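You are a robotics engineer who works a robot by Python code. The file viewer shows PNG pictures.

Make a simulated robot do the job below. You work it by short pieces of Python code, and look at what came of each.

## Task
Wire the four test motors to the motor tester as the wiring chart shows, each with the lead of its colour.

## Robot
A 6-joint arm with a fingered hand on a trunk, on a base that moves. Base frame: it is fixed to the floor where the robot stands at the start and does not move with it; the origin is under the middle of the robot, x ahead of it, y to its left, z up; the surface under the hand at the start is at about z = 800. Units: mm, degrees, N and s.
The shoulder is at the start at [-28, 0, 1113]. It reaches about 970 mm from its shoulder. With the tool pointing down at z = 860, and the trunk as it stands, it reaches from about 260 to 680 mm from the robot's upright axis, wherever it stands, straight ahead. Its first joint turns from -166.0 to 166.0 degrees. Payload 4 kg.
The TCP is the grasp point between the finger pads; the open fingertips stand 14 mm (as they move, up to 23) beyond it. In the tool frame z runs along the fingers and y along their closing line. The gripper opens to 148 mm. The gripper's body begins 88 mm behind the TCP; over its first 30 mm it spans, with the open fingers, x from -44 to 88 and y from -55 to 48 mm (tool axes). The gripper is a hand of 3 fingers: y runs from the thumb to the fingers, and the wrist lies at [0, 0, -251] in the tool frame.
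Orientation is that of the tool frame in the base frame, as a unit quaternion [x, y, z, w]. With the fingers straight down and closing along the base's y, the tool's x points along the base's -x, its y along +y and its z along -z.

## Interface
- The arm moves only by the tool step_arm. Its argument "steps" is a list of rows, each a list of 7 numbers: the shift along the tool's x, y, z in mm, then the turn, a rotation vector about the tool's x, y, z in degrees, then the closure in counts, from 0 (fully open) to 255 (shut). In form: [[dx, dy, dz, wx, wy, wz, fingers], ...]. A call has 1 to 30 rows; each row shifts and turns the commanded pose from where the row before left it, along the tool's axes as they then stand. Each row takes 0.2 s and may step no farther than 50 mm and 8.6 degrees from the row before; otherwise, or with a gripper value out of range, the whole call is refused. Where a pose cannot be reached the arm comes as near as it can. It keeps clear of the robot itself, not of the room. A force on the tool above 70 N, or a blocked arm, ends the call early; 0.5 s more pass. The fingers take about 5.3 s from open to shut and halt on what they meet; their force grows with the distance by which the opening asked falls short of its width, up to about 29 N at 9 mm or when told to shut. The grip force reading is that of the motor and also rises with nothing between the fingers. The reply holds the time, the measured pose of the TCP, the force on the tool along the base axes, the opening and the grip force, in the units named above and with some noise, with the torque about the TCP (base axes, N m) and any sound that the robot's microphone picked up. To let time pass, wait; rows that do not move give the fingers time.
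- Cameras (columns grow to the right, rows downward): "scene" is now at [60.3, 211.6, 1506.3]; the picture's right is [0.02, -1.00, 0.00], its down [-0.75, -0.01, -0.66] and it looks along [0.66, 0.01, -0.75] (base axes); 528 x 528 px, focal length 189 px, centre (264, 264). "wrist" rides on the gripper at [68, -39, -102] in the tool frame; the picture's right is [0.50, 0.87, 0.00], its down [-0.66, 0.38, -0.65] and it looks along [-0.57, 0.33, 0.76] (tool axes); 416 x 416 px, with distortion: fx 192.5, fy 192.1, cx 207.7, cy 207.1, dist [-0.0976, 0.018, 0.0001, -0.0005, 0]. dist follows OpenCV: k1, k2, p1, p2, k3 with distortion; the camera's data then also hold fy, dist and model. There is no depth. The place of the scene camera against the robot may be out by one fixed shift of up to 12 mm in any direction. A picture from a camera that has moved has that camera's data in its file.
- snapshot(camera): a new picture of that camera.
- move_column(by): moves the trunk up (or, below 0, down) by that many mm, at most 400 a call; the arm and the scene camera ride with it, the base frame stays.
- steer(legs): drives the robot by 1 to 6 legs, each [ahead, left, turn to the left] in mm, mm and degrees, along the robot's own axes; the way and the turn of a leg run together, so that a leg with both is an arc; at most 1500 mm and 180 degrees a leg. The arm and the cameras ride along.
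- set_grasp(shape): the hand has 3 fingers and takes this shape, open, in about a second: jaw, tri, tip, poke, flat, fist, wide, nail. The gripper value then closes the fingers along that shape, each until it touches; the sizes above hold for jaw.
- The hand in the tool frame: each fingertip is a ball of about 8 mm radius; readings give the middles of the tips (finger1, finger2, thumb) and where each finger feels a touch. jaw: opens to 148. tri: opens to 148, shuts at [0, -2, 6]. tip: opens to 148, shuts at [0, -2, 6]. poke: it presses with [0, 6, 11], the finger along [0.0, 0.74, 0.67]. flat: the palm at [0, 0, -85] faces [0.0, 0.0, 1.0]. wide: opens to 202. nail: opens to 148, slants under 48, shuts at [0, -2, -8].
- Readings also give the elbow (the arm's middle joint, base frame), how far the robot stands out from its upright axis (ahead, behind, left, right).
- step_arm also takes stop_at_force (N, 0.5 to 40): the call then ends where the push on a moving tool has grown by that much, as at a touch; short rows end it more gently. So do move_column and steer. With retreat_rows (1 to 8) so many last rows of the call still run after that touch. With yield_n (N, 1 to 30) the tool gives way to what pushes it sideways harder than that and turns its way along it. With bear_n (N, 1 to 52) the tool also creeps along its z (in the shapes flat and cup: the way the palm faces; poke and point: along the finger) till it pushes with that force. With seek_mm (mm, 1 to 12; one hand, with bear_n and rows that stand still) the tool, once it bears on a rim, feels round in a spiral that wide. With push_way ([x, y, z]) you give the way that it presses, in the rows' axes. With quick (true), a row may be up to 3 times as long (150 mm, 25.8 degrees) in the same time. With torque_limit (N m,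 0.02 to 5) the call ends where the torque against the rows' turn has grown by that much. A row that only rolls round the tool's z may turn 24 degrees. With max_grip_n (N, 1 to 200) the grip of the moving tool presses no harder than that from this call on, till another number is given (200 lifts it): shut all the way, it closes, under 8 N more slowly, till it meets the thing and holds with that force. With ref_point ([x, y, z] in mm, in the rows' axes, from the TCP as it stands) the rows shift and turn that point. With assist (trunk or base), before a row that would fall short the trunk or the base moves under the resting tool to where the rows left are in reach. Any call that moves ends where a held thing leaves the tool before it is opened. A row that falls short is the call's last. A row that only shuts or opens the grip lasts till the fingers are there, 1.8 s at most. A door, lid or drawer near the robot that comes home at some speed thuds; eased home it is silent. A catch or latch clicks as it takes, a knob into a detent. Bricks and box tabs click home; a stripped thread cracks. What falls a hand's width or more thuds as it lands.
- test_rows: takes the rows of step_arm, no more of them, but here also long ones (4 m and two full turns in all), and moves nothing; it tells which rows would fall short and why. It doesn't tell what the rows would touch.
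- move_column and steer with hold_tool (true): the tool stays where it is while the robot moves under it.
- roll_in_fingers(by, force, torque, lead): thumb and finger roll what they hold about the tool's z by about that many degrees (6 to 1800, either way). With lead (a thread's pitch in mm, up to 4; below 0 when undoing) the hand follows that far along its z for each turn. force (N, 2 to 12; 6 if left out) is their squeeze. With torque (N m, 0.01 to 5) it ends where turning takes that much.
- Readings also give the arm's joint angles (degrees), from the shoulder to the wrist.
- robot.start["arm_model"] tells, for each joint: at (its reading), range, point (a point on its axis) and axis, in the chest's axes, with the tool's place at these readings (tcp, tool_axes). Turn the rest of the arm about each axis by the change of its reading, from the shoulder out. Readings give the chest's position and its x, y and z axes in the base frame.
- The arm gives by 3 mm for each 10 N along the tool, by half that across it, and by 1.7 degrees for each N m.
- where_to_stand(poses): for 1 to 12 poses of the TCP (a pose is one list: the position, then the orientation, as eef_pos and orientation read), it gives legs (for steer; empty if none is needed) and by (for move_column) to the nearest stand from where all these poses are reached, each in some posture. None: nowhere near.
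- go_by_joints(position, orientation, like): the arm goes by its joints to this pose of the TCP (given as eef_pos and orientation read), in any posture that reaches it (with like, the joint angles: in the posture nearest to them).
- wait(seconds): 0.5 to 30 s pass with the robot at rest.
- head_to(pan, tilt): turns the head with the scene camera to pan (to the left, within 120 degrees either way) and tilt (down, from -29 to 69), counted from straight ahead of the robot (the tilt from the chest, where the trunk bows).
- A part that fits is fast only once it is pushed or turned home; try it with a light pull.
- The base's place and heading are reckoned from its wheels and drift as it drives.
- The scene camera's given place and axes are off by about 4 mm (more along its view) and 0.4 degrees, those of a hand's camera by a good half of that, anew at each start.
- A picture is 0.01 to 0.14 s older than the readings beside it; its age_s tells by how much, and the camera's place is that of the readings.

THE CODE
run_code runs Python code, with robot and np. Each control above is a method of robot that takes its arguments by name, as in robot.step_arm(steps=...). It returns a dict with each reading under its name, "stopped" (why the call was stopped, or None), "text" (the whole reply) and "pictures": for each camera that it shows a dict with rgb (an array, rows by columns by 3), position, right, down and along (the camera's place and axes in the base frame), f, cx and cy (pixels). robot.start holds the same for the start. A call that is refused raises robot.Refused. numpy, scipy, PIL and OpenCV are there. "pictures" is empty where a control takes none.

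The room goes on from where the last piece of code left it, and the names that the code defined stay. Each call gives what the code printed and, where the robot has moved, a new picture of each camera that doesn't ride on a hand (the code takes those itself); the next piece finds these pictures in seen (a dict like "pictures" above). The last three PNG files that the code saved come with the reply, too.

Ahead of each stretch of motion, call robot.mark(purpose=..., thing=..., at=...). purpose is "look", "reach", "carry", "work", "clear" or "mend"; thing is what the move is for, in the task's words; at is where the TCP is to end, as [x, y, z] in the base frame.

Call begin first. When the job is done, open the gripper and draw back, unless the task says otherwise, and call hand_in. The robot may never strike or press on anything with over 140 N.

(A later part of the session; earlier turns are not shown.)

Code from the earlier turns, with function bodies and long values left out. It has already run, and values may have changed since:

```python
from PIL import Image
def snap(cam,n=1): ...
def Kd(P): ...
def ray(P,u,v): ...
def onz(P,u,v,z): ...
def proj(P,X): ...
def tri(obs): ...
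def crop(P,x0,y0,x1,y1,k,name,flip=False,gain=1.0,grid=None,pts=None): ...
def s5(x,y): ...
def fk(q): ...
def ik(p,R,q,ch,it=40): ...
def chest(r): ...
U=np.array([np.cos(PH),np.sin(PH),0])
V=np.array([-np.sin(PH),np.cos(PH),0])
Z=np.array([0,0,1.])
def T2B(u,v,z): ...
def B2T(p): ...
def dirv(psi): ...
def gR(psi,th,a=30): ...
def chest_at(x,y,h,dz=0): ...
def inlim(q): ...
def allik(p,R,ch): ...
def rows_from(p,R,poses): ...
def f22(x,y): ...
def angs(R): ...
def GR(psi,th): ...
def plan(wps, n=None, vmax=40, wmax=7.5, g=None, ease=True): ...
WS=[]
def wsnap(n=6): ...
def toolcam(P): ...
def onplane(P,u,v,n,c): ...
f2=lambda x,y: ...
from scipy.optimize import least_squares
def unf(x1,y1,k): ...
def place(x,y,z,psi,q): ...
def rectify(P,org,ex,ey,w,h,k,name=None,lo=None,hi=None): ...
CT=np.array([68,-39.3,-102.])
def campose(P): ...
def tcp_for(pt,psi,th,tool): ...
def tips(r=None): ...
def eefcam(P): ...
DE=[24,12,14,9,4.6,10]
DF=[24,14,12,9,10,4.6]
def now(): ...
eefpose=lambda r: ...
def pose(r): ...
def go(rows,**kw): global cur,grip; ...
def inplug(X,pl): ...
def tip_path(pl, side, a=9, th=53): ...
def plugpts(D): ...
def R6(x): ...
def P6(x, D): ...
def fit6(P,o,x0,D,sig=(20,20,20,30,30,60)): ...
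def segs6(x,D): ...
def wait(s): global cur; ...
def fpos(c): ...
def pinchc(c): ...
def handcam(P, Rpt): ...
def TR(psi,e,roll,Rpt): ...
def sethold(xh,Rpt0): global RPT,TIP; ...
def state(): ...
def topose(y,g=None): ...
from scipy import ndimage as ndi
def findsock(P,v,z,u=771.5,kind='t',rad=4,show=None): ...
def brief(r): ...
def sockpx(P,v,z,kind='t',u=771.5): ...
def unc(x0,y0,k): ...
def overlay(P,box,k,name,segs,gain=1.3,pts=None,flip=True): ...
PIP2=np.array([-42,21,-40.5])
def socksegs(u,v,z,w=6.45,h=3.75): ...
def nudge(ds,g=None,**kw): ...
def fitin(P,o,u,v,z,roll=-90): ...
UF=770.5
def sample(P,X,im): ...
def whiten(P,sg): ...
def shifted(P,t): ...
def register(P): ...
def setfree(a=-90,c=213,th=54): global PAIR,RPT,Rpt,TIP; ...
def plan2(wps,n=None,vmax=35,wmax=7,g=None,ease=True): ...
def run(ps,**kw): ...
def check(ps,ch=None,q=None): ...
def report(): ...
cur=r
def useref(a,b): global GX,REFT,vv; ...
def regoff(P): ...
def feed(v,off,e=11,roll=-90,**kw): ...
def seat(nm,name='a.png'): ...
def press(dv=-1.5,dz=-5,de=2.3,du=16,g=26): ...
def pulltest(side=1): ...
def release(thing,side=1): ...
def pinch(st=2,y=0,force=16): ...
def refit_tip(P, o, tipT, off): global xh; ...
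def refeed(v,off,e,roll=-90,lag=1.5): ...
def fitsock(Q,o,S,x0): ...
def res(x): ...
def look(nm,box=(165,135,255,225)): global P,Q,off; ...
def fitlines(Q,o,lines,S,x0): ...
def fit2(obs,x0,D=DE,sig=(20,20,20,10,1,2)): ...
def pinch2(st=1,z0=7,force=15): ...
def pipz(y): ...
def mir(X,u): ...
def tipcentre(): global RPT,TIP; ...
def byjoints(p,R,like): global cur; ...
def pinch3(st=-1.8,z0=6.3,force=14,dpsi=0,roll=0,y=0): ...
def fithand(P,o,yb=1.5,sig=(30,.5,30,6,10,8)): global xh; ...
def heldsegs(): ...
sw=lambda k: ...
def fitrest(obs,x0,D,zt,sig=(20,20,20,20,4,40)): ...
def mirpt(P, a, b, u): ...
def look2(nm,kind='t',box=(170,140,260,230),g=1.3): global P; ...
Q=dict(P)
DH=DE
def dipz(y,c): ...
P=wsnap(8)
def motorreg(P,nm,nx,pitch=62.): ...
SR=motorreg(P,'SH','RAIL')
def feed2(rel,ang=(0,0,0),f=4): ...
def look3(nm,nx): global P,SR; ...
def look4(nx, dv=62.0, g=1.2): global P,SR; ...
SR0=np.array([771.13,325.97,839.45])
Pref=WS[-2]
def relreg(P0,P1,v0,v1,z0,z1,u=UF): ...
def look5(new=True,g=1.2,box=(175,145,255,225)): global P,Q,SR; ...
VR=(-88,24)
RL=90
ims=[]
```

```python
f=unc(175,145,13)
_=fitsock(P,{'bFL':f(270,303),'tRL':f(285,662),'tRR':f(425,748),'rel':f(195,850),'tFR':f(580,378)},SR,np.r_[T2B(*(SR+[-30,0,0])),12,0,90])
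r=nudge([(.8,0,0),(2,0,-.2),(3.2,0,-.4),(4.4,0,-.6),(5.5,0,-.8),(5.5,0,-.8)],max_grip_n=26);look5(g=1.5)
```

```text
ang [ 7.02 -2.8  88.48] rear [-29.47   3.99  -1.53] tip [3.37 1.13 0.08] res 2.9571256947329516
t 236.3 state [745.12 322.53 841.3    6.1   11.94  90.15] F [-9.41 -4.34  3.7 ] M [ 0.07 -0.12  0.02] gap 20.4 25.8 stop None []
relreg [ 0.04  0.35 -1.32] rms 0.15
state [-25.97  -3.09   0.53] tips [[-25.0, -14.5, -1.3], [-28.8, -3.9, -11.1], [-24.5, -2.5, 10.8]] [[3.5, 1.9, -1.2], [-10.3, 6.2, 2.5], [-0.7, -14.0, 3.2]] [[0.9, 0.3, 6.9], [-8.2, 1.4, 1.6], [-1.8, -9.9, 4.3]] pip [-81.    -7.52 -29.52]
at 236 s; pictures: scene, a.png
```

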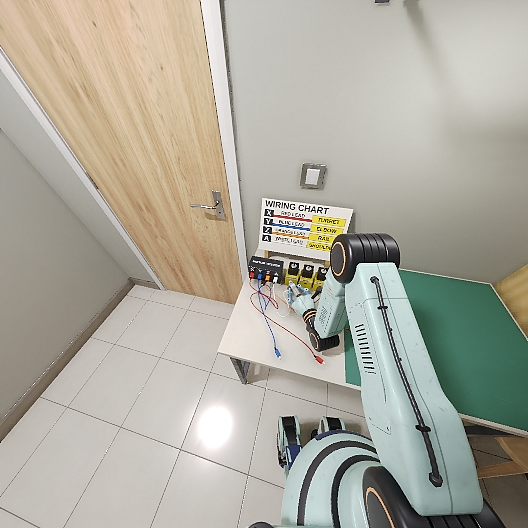

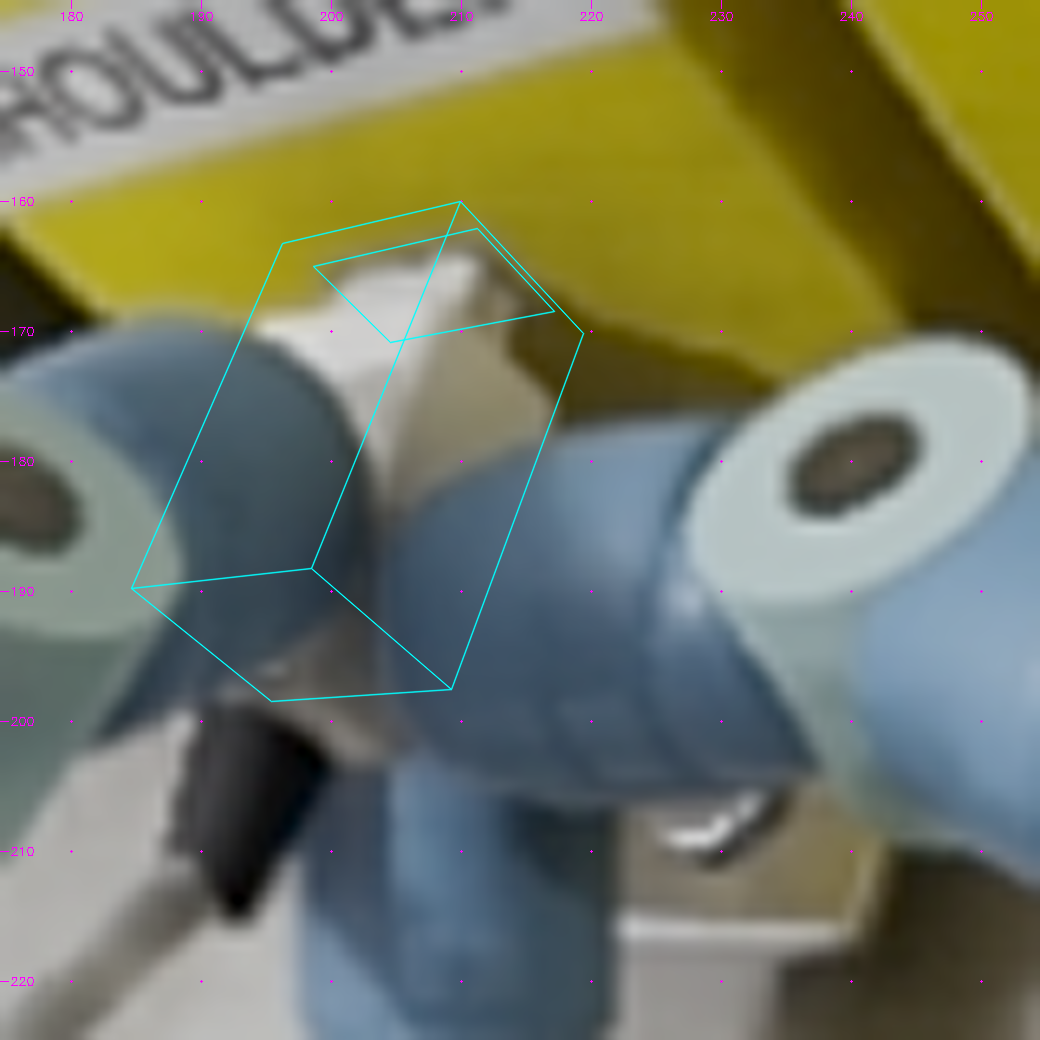

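```python
r=nudge([(.5,-.3,.6,-2.5,-.4),(2,-.6,1.1,-5,-.8),(5,-.8,1.2,-6,-1),(8.5,-.8,1,-6,-1),(11,-.8,.8,-6,-1),(11,-.8,.8,-6,-1),(11,-.8,.8,-6,-1)],max_grip_n=27);look5(g=1.5)
```

```text
t 237.8 state [752.54 320.33 841.65   0.25  10.99  90.1 ] F [-18.16  -4.94   4.7 ] M [ 0.06 -0.07  0.07] gap 21.3 26.8 stop None ['heard: snap']
relreg [ 0.51  1.99 -0.64] rms 0.15
state [-18.07  -3.65   1.56] tips [[-20.5, -14.0, -1.6], [-20.3, -7.0, -10.2], [-16.3, -4.0, 10.7]] [[1.1, 2.6, -2.6], [-7.8, 7.5, 1.8], [-0.3, -12.6, 3.5]] [[-2.5, 1.1, 5.5], [-5.6, 2.9, 2.4], [-1.7, -9.7, 3.0]] pip [-72.77  -2.58 -29.38]
at 238 s; pictures: scene, a.png
```

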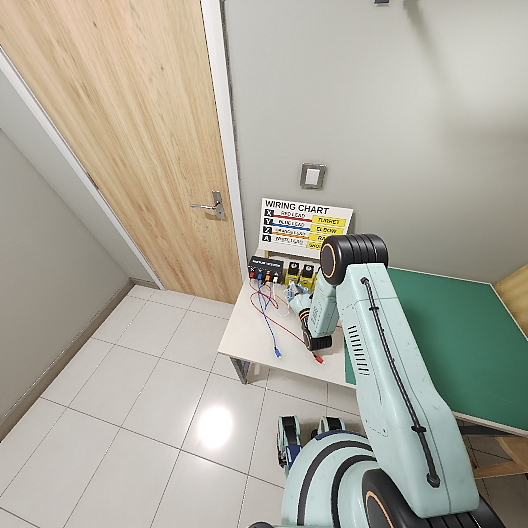

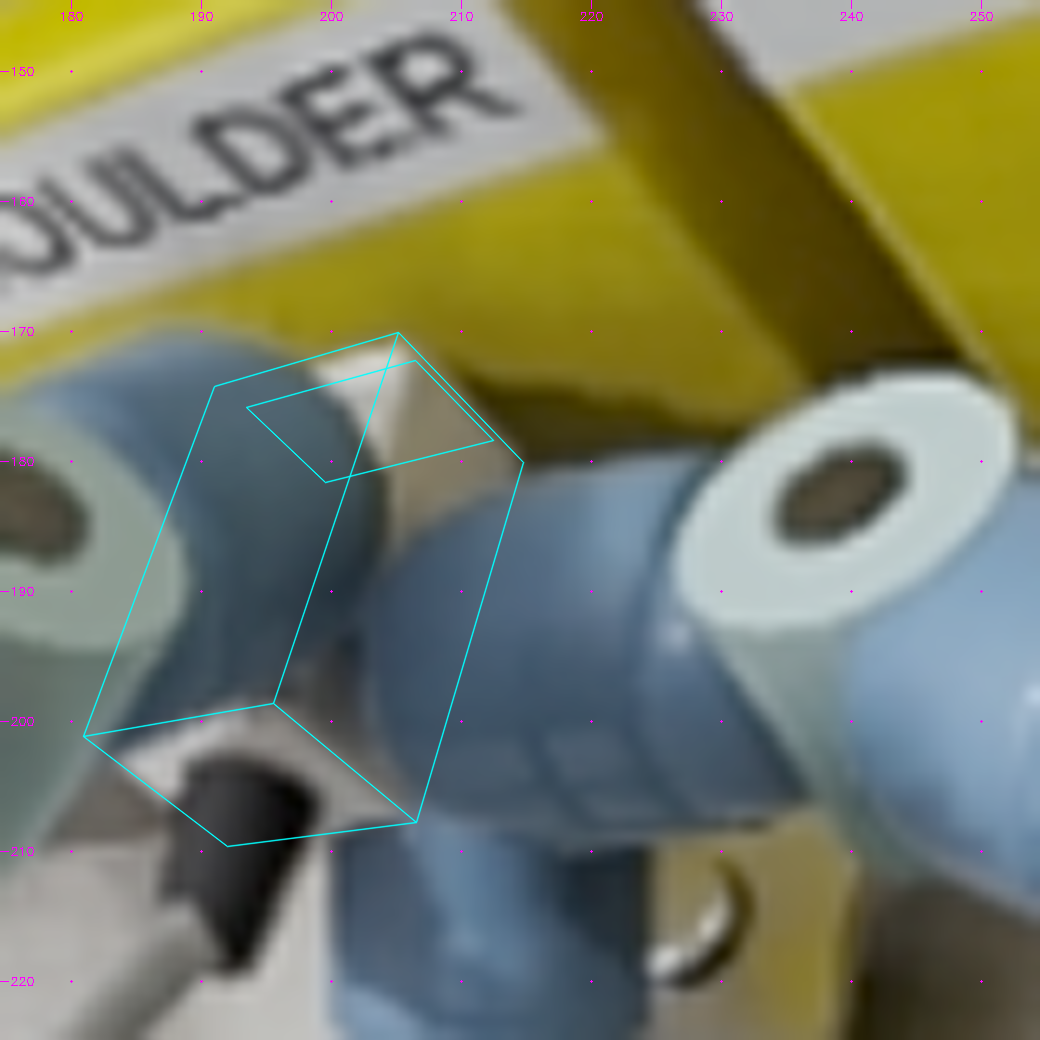

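```python
def pull2(thing,side=-1):
    robot.mark(purpose='work',thing=thing+' (light pull)',at=(pose(cur)[0]+T2B(-3,0,0)).tolist())
    F=B2T(cur.get('mean force') or cur['force']);d=(4-F[0])*.5;l=np.clip(F[1:]*.3,-2,2)
    return nudge([(-d*a,*(l*a)) for a in(.35,.7,1,1,1)],max_grip_n=18)
def release2(thing,side=-1):
    p=pose(cur)[0];robot.mark(purpose='clear',thing=thing,at=(p+T2B(-26,36*side,26)).tolist())
    go([[0,0,0,0,0,0,216]])
    return nudge([(-2,4*side,0,0,1),(-7,13*side,1,0,2),(-15,25*side,9,0,4),(-24,34*side,24,0,6)],g=212)
r=pull2('white lead plug in the SHOULDER socket');look5(g=1.5)
```

```text
t 239.1 state [751.57 321.93 840.98   0.04  10.93  90.03] F [1.91 0.04 2.59] M [ 0.07 -0.07 -0.04] gap 19.6 18.3 stop None []
relreg [-0.37  0.66  0.35] rms 0.15
state [-19.93  -3.37   1.88] tips [[-20.4, -14.1, -0.8], [-20.8, -6.2, -10.5], [-18.5, -4.2, 12.1]] [[2.5, 2.4, -1.0], [-7.9, 7.9, 3.3], [0.4, -13.3, 2.8]] [[-1.7, 3.3, 6.0], [-6.8, 2.6, 1.9], [-1.7, -9.0, 4.2]] pip [-74.6   -2.16 -29.1 ]
at 239 s; pictures: scene, a.png
```

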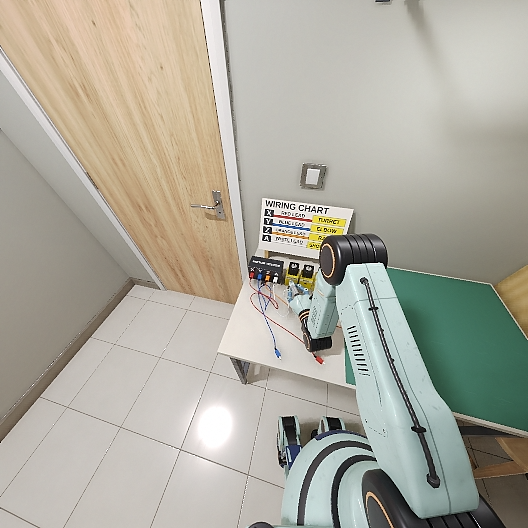

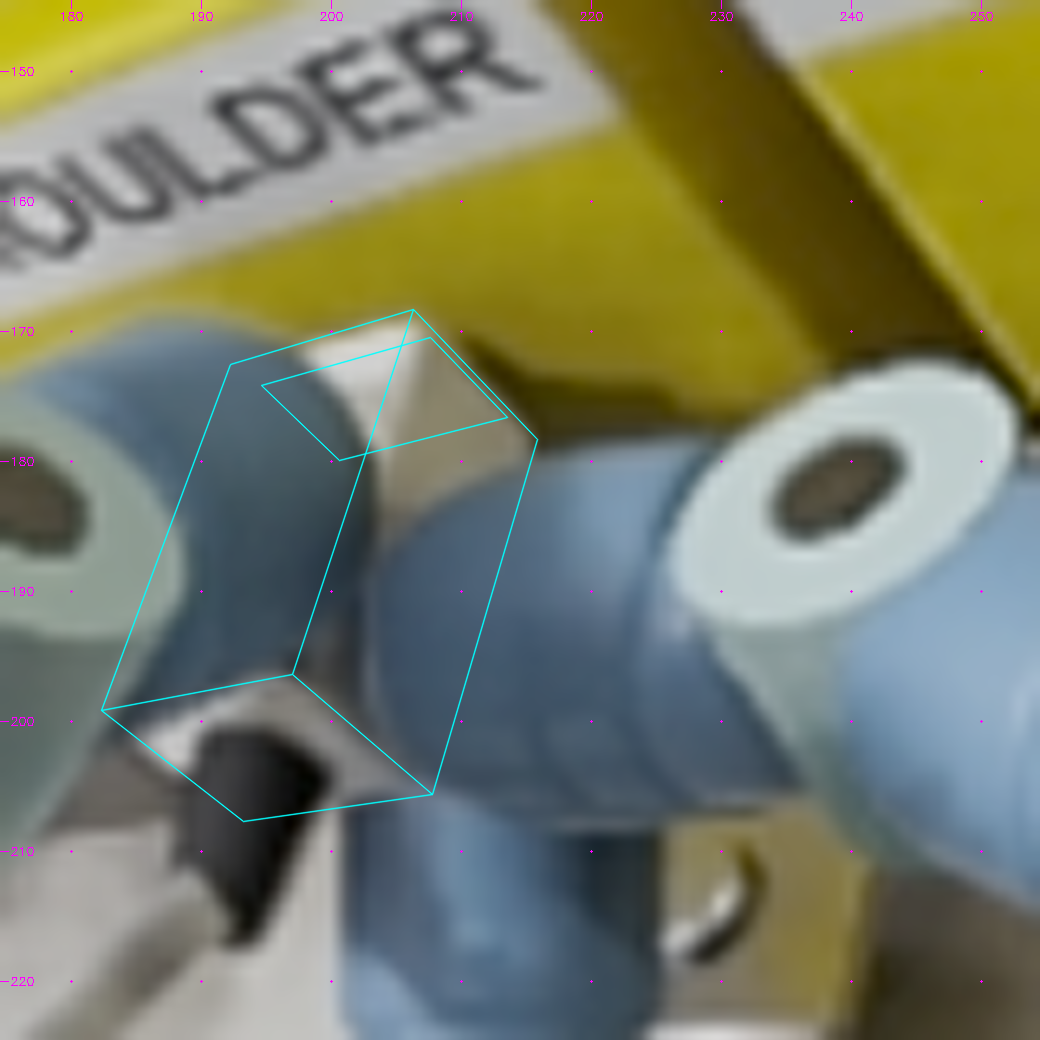

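```python
def release2(thing,side=-1):
    p=pose(cur)[0];robot.mark(purpose='clear',thing=thing,at=(p+T2B(-26,36*side,26)).tolist());s=state()
    return run([topose(s+np.r_[d,0],g) for d,g in[((0,0,0,0,0),224),((-1.5,0,0,0,0),219),((-4,3*side,0,0,1),214),((-8,13*side,1,0,2),212),((-15,25*side,9,0,4),212),((-24,34*side,24,0,6),212)]])
r=release2('white lead plug')
look5(g=1.3,box=(140,120,220,200))
overlay(P,(0,0,416,416),2.5,'b.png',[],flip=False,gain=1.1)
Sc=snap('scene',8);crop(Sc,210,240,400,390,6,'c.png',grid=10)
```

```text
t 240.8 state [725.28 287.92 866.15  -0.08  17.05  89.9 ] F [-0.8   0.58  1.  ] M [ 0.02 -0.02 -0.02] gap 25.1 0.2 stop None []
relreg [-1.24 -1.16 -0.28] rms 0.44
state [-47.09 -39.21  26.41] tips [[-36.8, -61.0, 20.9], [-52.2, -34.1, 8.8], [-41.7, -35.9, 41.7]] [[15.9, 8.7, 4.8], [-17.3, 9.8, 5.2], [-0.1, -20.1, 5.9]] None pip [-104.7   -37.33    1.35]
at 241 s; pictures: scene, a.png, b.png, c.png
```

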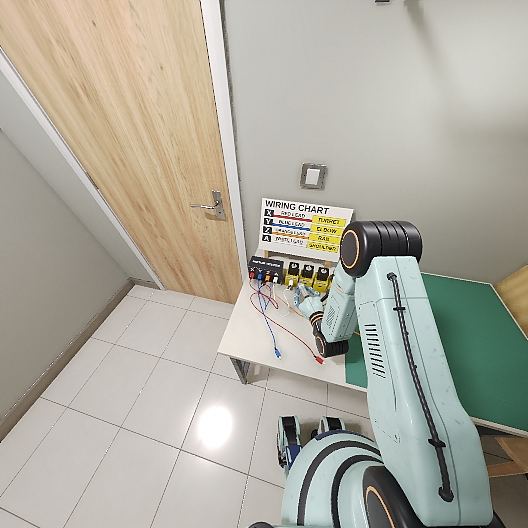

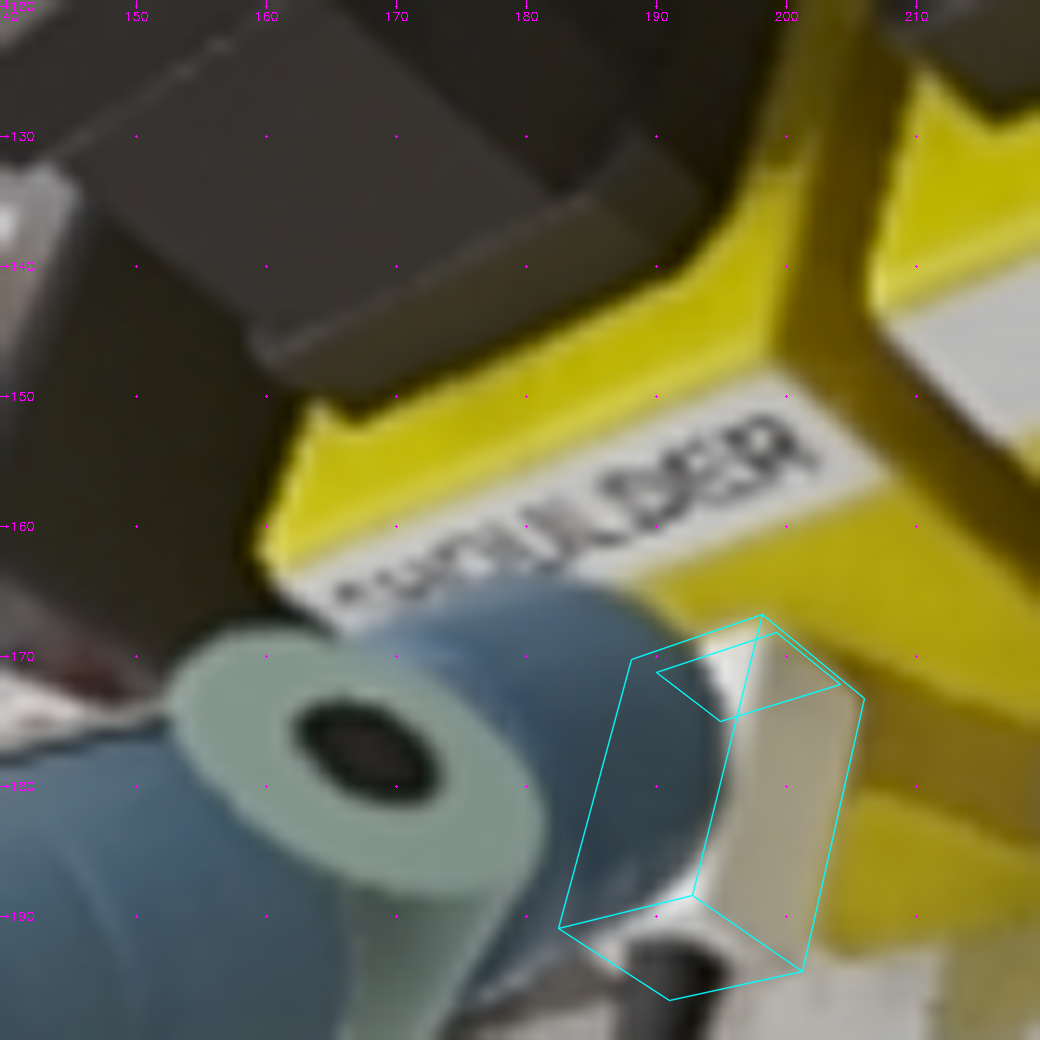

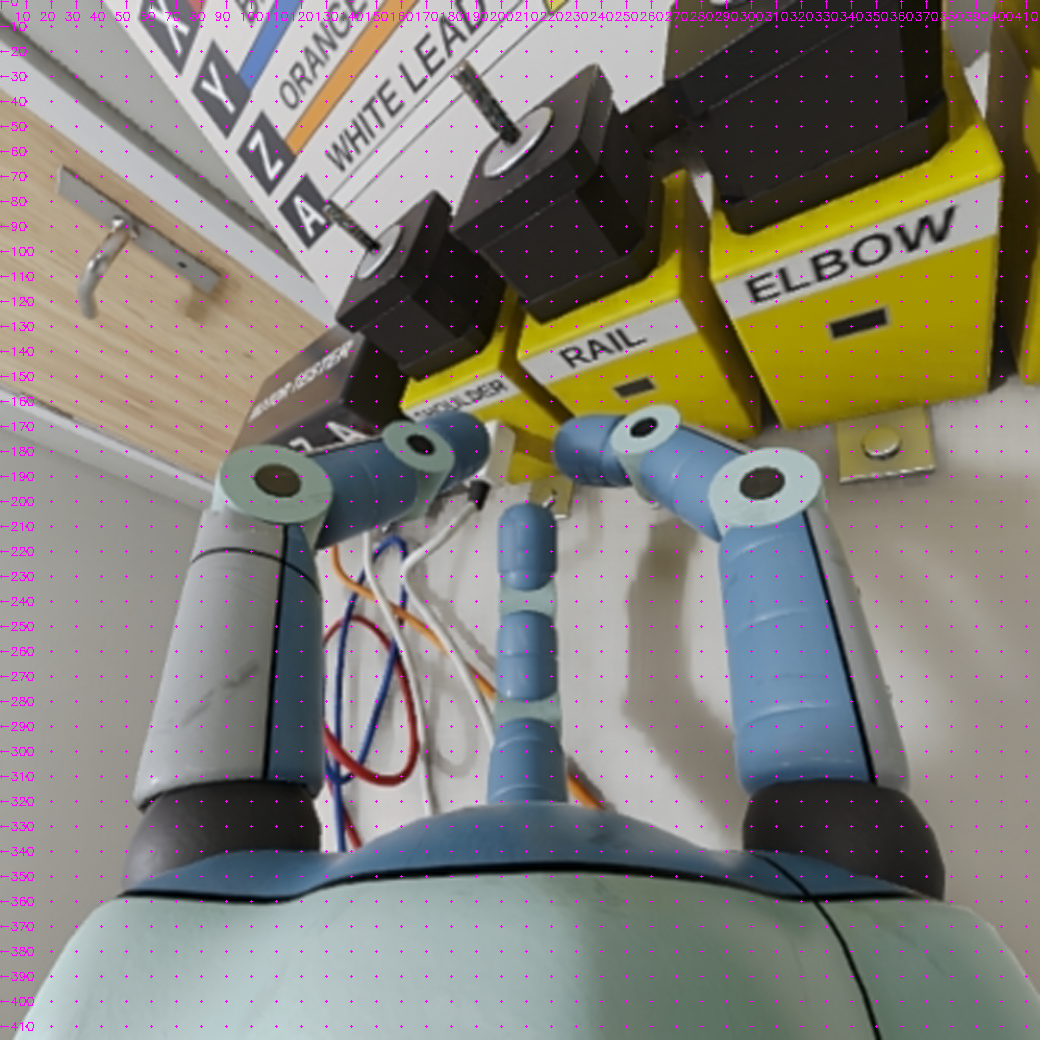

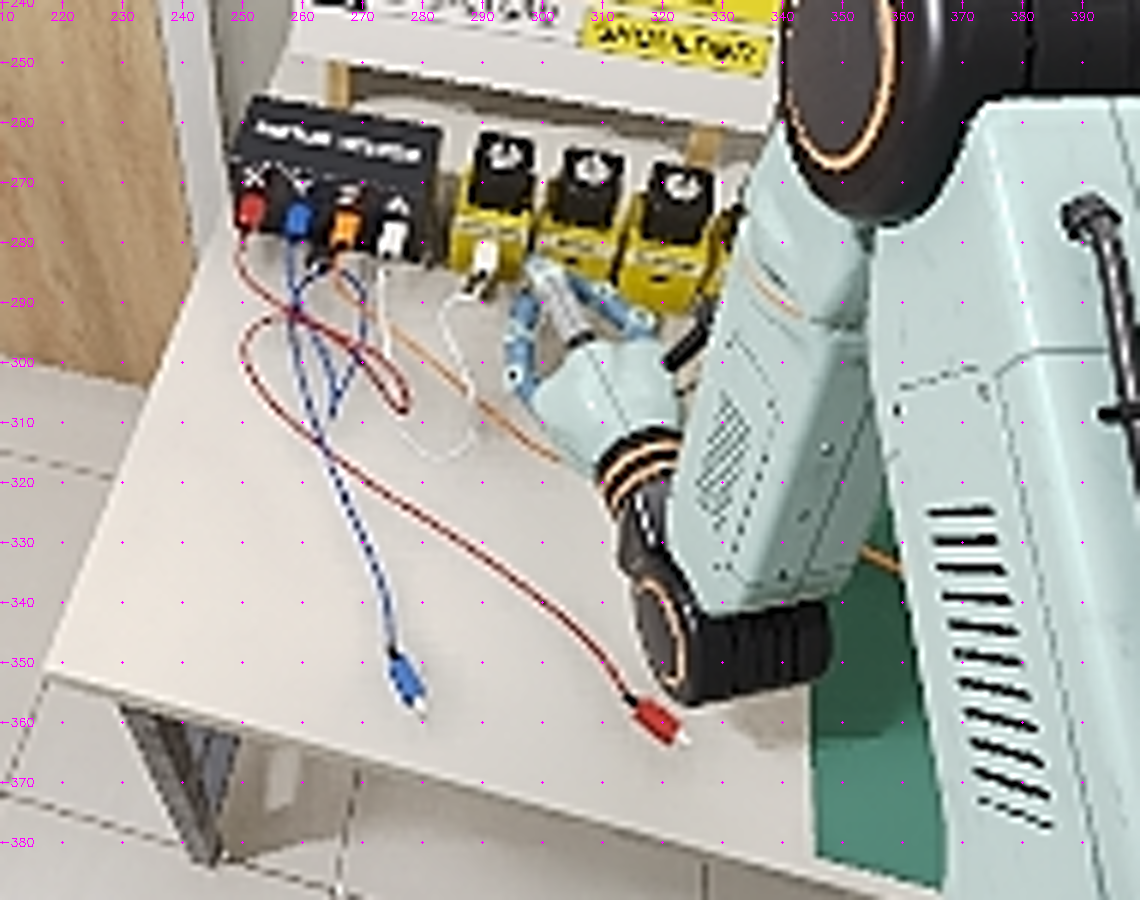

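```python
setfree(30,210);DH=DE
pl=np.r_[T2B(595,14,0)[:2],801.5,-84.]
hv=[*B2T(place(*pl,(-4,0,21))),pl[3],0,0]
ps=plan2([[700,262,905,-12,28,70],[645,135,905,-52,26,28],[600,36,858,-81,5,3],hv],g=208,wmax=6.5)
check(ps)
for p_,R_,g_ in ps[::3]+ps[-1:]: print(B2T(p_).round(),B2T(p_+R_@CT).round(),B2T(p_-251*R_[:,2]).round())
robot.mark(purpose='reach',thing='orange lead plug',at=topose([*B2T(place(*pl,(2,0,6))),pl[3],0,0])[0].tolist())
run(ps)
P=wsnap(6);x0=np.r_[pl[:2],808.5,pl[3],0,0]
overlay(P,(145,130,245,230),10,'a.png',segs6(x0,DE),flip=False,gain=1.2)
overlay(P,(0,0,416,416),2.5,'b.png',[],flip=False,gain=1.1)
```

```text
n 20 qmin [ -8.  16. 119. -10. -87.  48.] qmax [ -2.  49. 144. 118. -29. 157.] dq 15.0 step 22.7 6.15
[722. 279. 869.] [669. 199. 956.] [503. 178. 938.]
[703. 257. 905.] [ 668.  197. 1014.] [ 501.  185. 1036.]
[678. 212. 910.] [ 655.  186. 1035.] [ 494.  201. 1082.]
[655. 156. 913.] [ 654.  157. 1042.] [ 510.  210. 1110.]
[630. 102. 911.] [ 657.  122. 1035.] [ 541.  212. 1118.]
[609.  60. 891.] [ 659.   99. 1002.] [ 575.  225. 1077.]
[596.  21. 845.] [668.  72. 939.] [613. 220. 997.]
[595.  16. 834.] [669.  69. 926.] [616. 218. 982.]
t 245.3 state [597.08  17.73 821.3  -83.86   0.01  -0.12] F [-0.02 -0.1   0.5 ] M [-0.    0.03 -0.01] gap 27.9 0.1 stop None []
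at 245 s; pictures: scene, a.png, b.png
```

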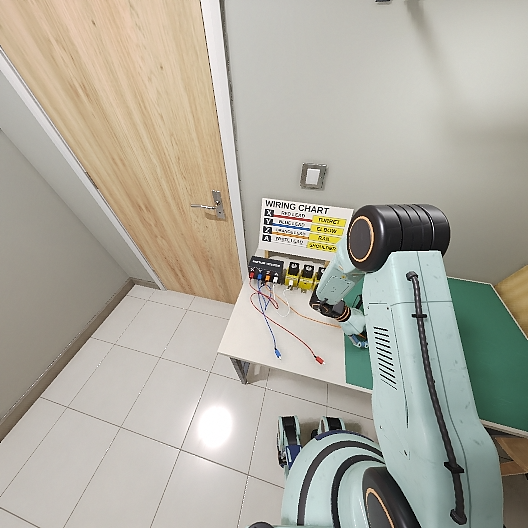

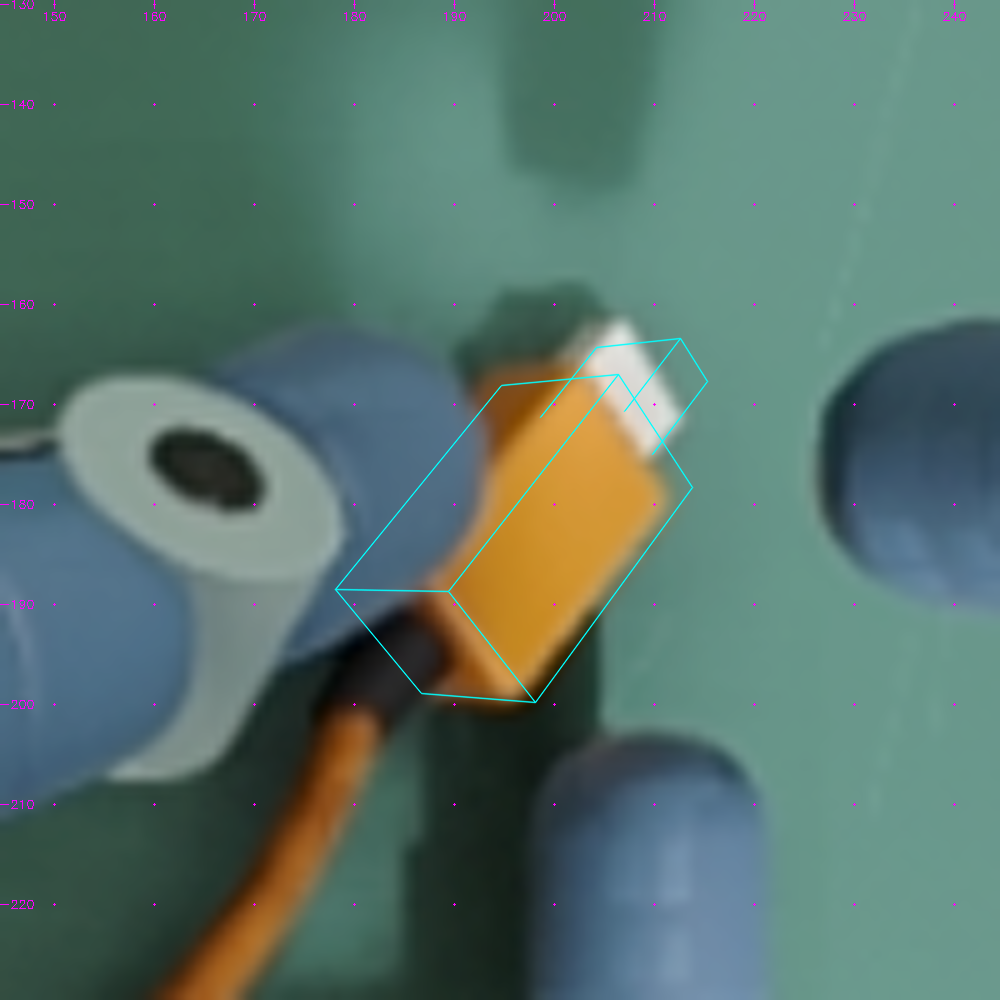

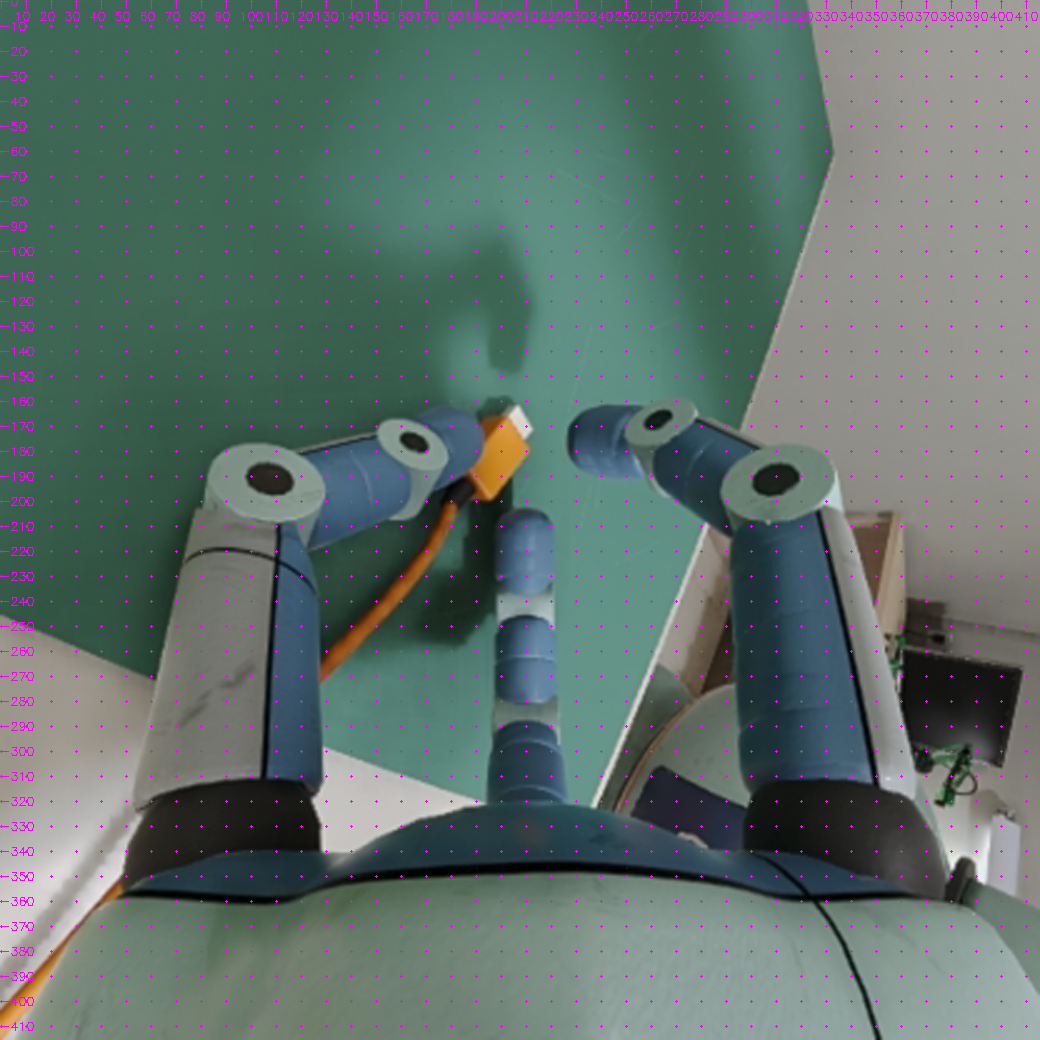

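```python
DH=DF;f=unc(145,130,10)
oa={'tFL':f(567,357),'tFR':f(675,496),'tRR':f(508,712),'tRL':f(425,582),'bFL':f(478,372),'mL':f(622,316),'mR':f(687,420),'rel':f(348,722)};Pa=P
x=fit2([(P,oa)],x0,DF,sig=(20,20,20,10,10,15));print(min(v[2] for v in P6(x,DF).values()));x=fitrest([(P,oa)],x0,DF,801)
pl=np.r_[x[:2],801,x[3]];s=state()
ps=[topose([*B2T(place(*pl,(a,0,z))),s[3]+(pl[3]-s[3])*k,0,0],c) for a,z,k,c in[(-1.5,17,.6,209),(1,12.5,1,211),(1.8,10,1,213)]]
check(ps);run(ps);report()
P=wsnap(6);overlay(P,(160,140,250,230),12,'a.png',segs6(x,DF),flip=False,gain=1.2)
```

```text
fit [595.13  13.69 806.26] [-84.78   0.98  -0.14] sd [0.83 1.   1.54 0.68 1.01 1.29] maxres 1.6656055438361363
799.8359781762923
fit [596.    14.38 807.59] [-85.14   1.57  -0.  ] maxres 1.7563664986596734
n 3 qmin [ -3.  44. 117. 118. -59.  50.] qmax [ -2.  45. 118. 118. -58.  50.] dq 1.0 step 5.1 0.78
t 246.4 state [596.06  11.34 810.64 -84.76   0.03  -0.09] F [-1.03 -0.5   1.  ] M [ 0.01  0.01 -0.01] gap 23.9 0.1 stop None []
tips [[14.6, 1.0, 30.6], [4.2, -13.3, 14.0], [3.5, 15.9, 11.3]] F [ 0.6 -1.   1. ]
  touch 1 [ 3.1 -8.  13.7] rel [-1.   5.3 -0.3]
at 247 s; pictures: scene, a.png
```

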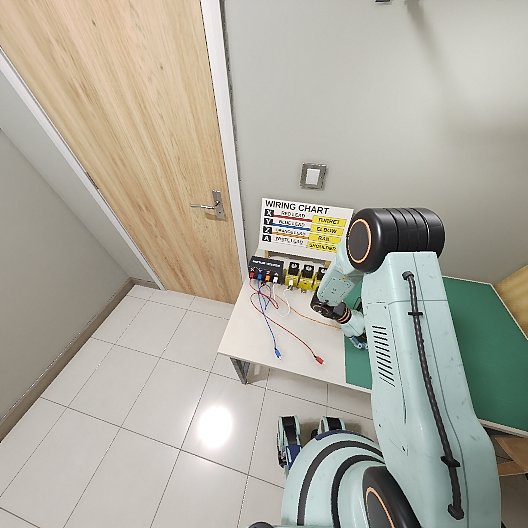

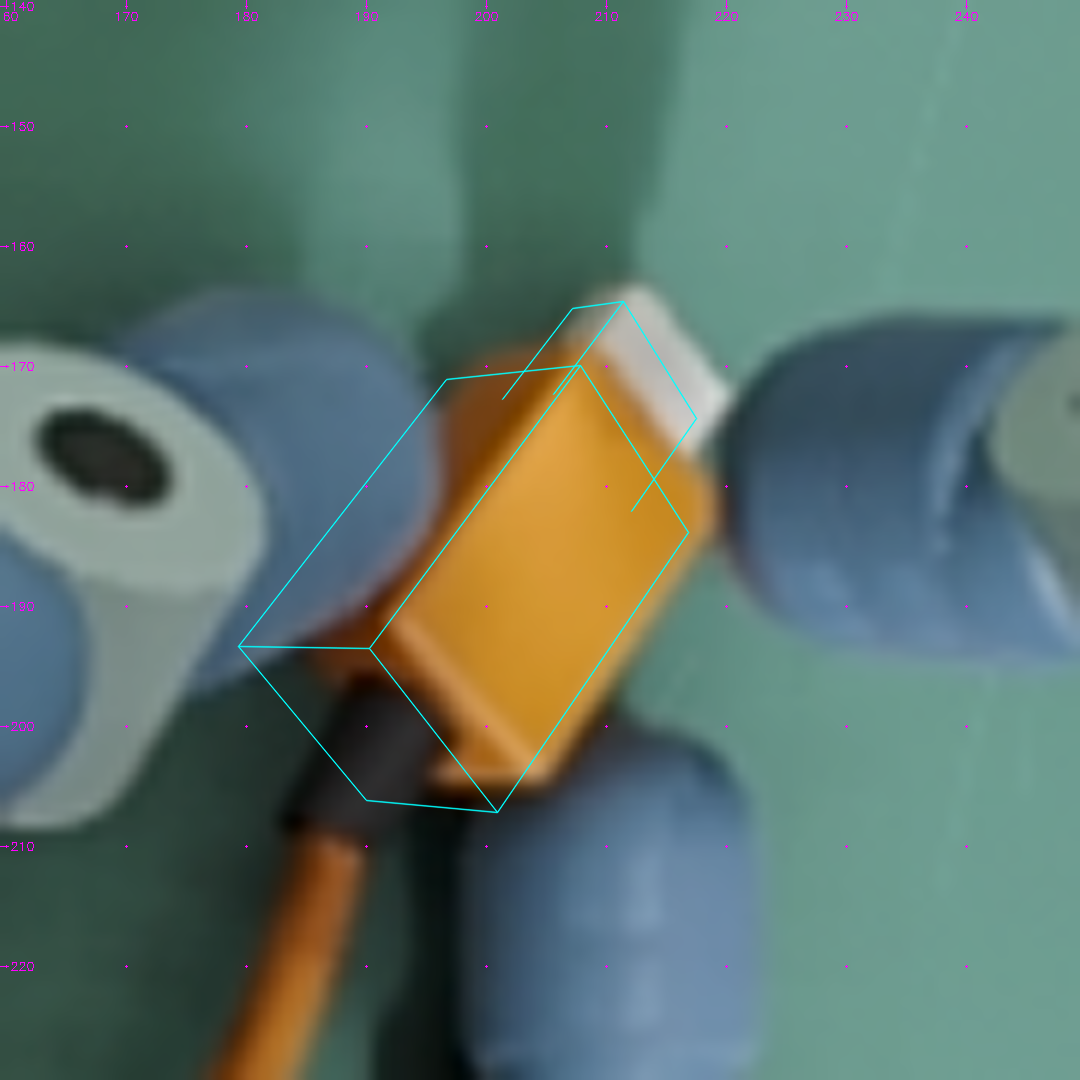

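```python
print(cur['text'])
f=unc(160,140,12)
o={'tFL':f(575,337),'tFR':f(728,505),'tRR':f(547,790),'tRL':f(388,617),'bFL':f(478,352),'mL':f(642,281),'mR':f(733,398),'rel':f(333,838),'bRL':f(297,645)}
xa=fit2([(P,o)],x,DF,sig=(20,20,20,10,10,15));print(min(v[2] for v in P6(xa,DF).values()))
r=robot.snapshot(camera='wrist');print(r['text'][:600])
P2=wsnap(4);overlay(P2,(160,140,250,230),12,'a.png',segs6(xa,DF),flip=False,gain=1.2)
```

```text
time_s: 246.4
eef_pos: [579.0, 134.3, 823.6]
orientation: [0.792, -0.408, 0.244, 0.382]
force: [-0.9, -0.7, 1.0]
moment: [0.01, 0.01, -0.01]
finger_gap: 23.9
finger_force: 0.1
shape: jaw
fingertips: [[11.7, 6.2, 2.9], [-12.4, 8.7, 4.1], [0.1, -17.8, 5.3]]
touch: [-, [-10.5, 3.7, 3.5], -]
joint angles: [-2.5, 45.1, 0.0, 117.6, 117.3, -58.0, 49.9]
elbow: [480.9, 292.7, 1306.9]
joints allow a turn about the tool's z of: [120.0, -220.0]
trunk travel left (down, up): [-264.0, 53.0]
robot x, y, heading: [218.1, 156.3, 24.7]
stands out: [446.0, 285.0, 333.0, 260.0]
chest position: [164.7, 136.0, 1116.8]
chest axes: [[0.9015, 0.4083, -0.1434], [-0.4125, 0.9109, 0.0], [0.1306, 0.0592, 0.9897]]
head pan, tilt: [1.1, 48.3]
fit [593.15  11.06 806.8 ] [-82.87   0.94  -9.02] sd [0.7  0.77 1.17 0.65 0.88 1.16] maxres 1.872342303328935
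799.384868474562
taken
at 247 s; pictures: a.png
```

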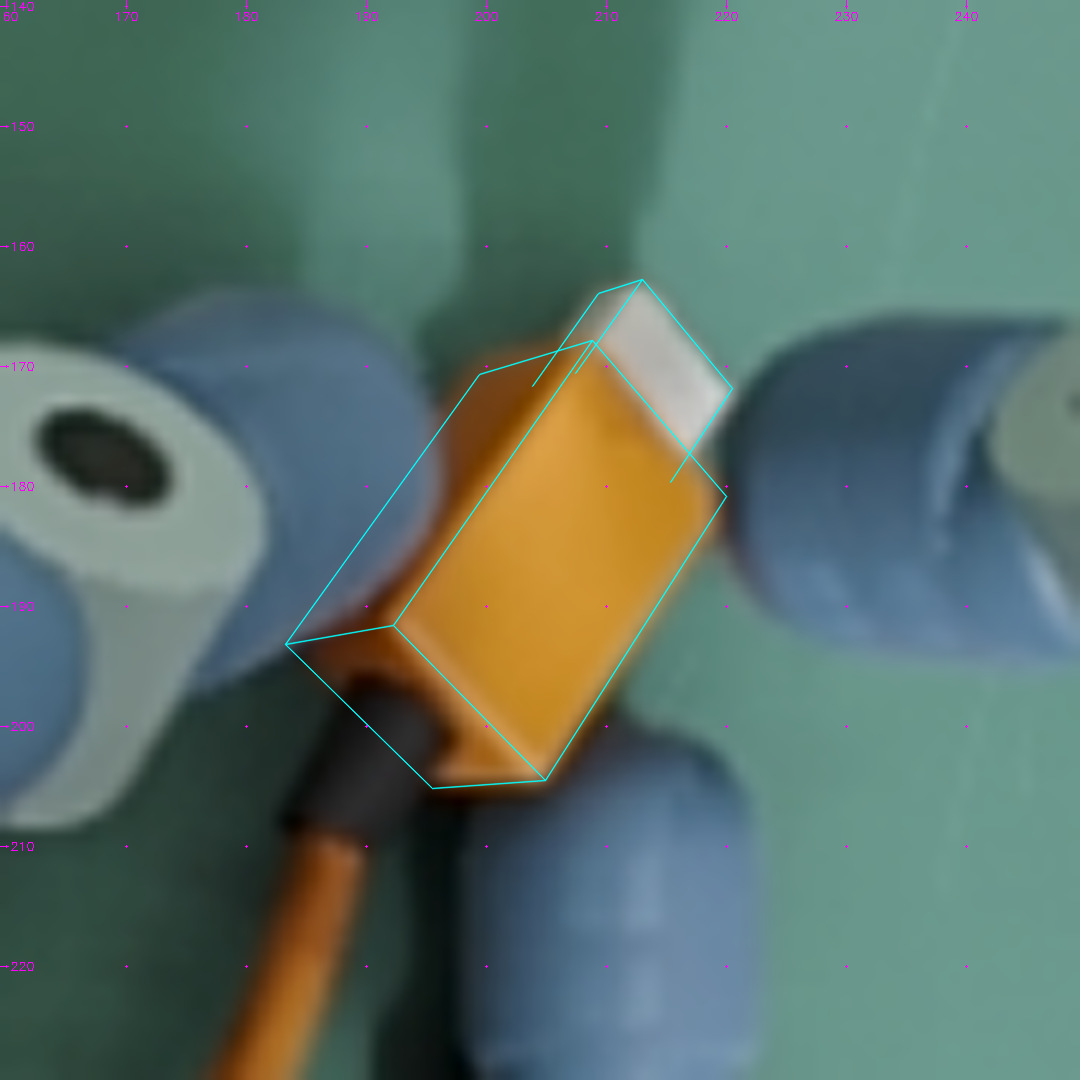

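```python
pl=np.r_[(xa[:2]+x[:2])/2,801,-84.];s=state()
ps=[topose([*B2T(place(*pl,(1.5,0,z))),pl[3],0,0],c) for z,c in[(9.7,206),(9,206),(8,206),(7,206)]]
run(ps,stop_at_force=3);report();print(cur['fingertips'])
P=wsnap(6);overlay(P,(160,140,250,230),12,'a.png',segs6(x,DF),flip=False,gain=1.2)
```

```text
t 247.9 state [594.63  11.71 810.98 -84.27  -0.01  -0.16] F [-0.02 -0.1   1.5 ] M [-0.03  0.04  0.  ] gap 27.5 0.1 stop stopped in row 4: the force on the tool changed by as much as was asked; the commanded pose now lies on the row's line, as far along as the tool got []
tips [[20.3, -0.2, 36.7], [0.4, -18.9, 8.6], [0.7, 18.5, 9.6]] F [ 0.1 -0.   1.5]
  touch 2 [ 4.7 17.2  0.1] rel [ 3.9 -1.3 -9.5]
[[19.3, 11.5, 5.7], [-19.9, 10.5, 6.2], [-0.3, -21.4, 5.7]]
at 248 s; pictures: scene, a.png
```

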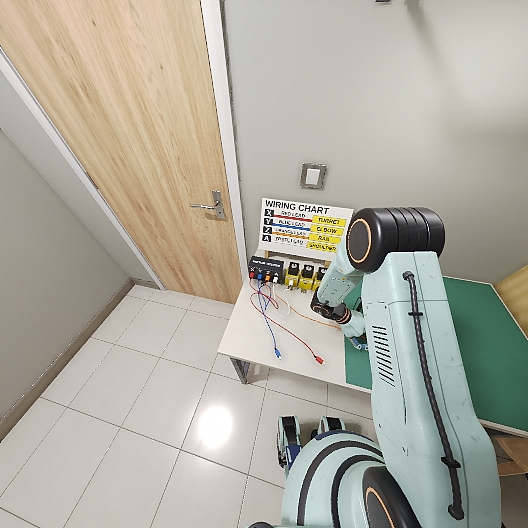

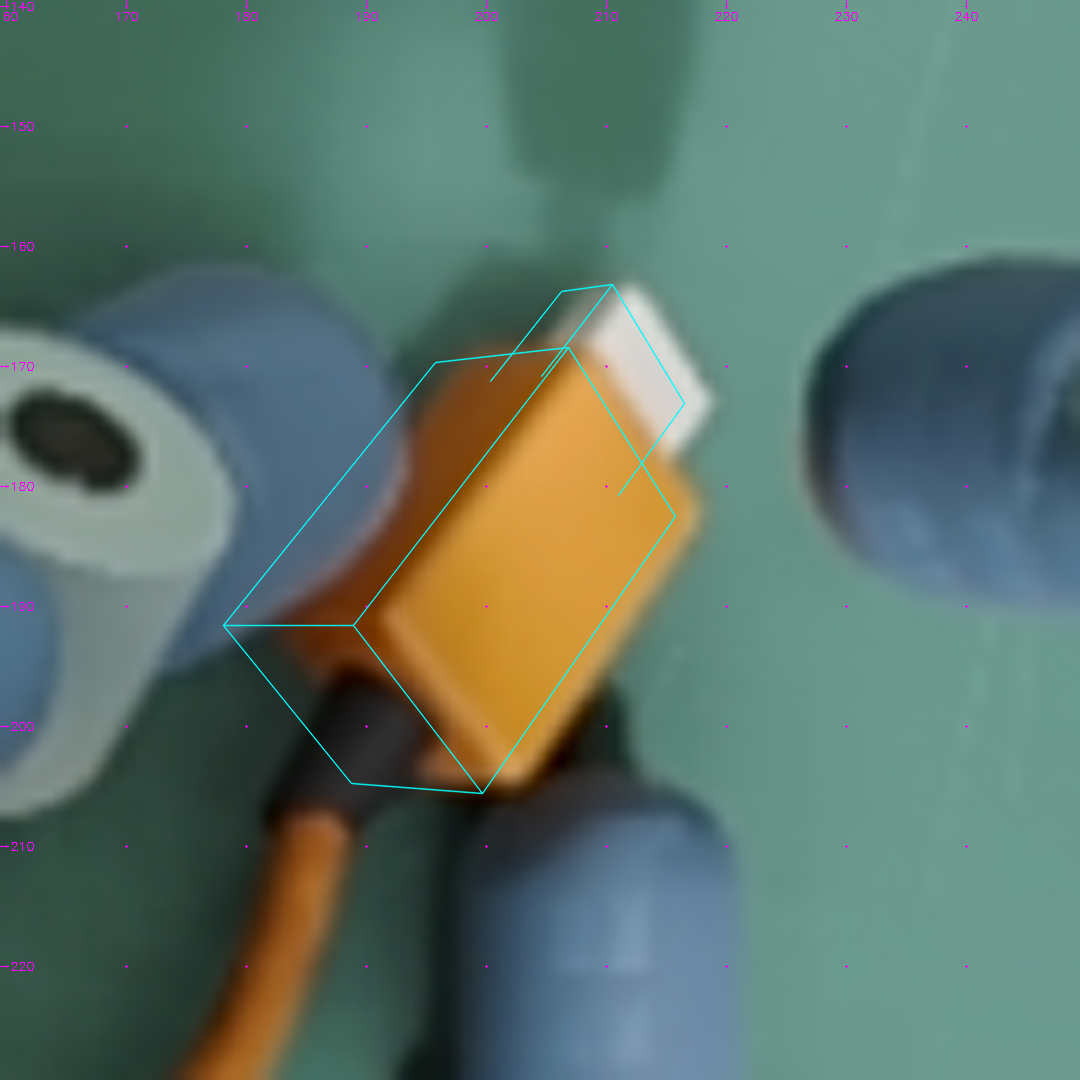

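```python
f=unc(160,140,12)
o={'tFL':f(578,335),'tFR':f(708,505),'tRR':f(520,793),'tRL':f(383,613),'bFL':f(460,350),'mL':f(635,281),'mR':f(716,400),'rel':f(315,820),'bRL':f(270,622)}
xa=fitrest([(P,o)],x,DF,801.5);pl=np.r_[xa[:2],801,xa[3]];s=state();print(inplug(T2B(*s[:3]),pl));z0=s[2]-801
ps=[topose([*B2T(place(*pl,(1.8,0,z0+z))),pl[3],0,0],c) for z,c in[(1.2,206),(1,212),(.5,217),(-.1,222),(-.8,227),(-1.3,231),(-1.5,255),(-1.5,255)]]
check(ps);run(ps,max_grip_n=10);report();print(cur['fingertips'])
P=wsnap(6);overlay(P,(160,140,250,230),12,'a.png',segs6(xa,DF),flip=False,gain=1.2)
```

```text
fit [594.64  12.82 808.86] [-84.76   2.73  -3.17] maxres 1.1867417060988998
[1.1  0.12 9.98]
n 8 qmin [ -2.  45. 118. 117. -58.  50.] qmax [ -2.  45. 118. 117. -58.  51.] dq 0.0 step 1.4 0.51
t 250.4 state [594.95  10.71 809.92 -84.73   0.2    0.38] F [-0.01  0.92  1.7 ] M [ 0.02 -0.   -0.01] gap 16.5 9.9 stop None []
tips [[6.0, 0.2, 23.6], [3.7, -12.0, 15.1], [3.1, 13.4, 11.4]] F [-0.9 -0.1  1.7]
  touch 1 [ 3.2 -6.2 14.3] rel [-0.5  5.8 -0.8]
  touch 2 [ 2.9  8.1 13. ] rel [-0.2 -5.3  1.6]
[[3.0, 2.0, 0.3], [-10.2, 8.6, 3.4], [-0.5, -15.1, 5.2]]
at 250 s; pictures: scene, a.png
```

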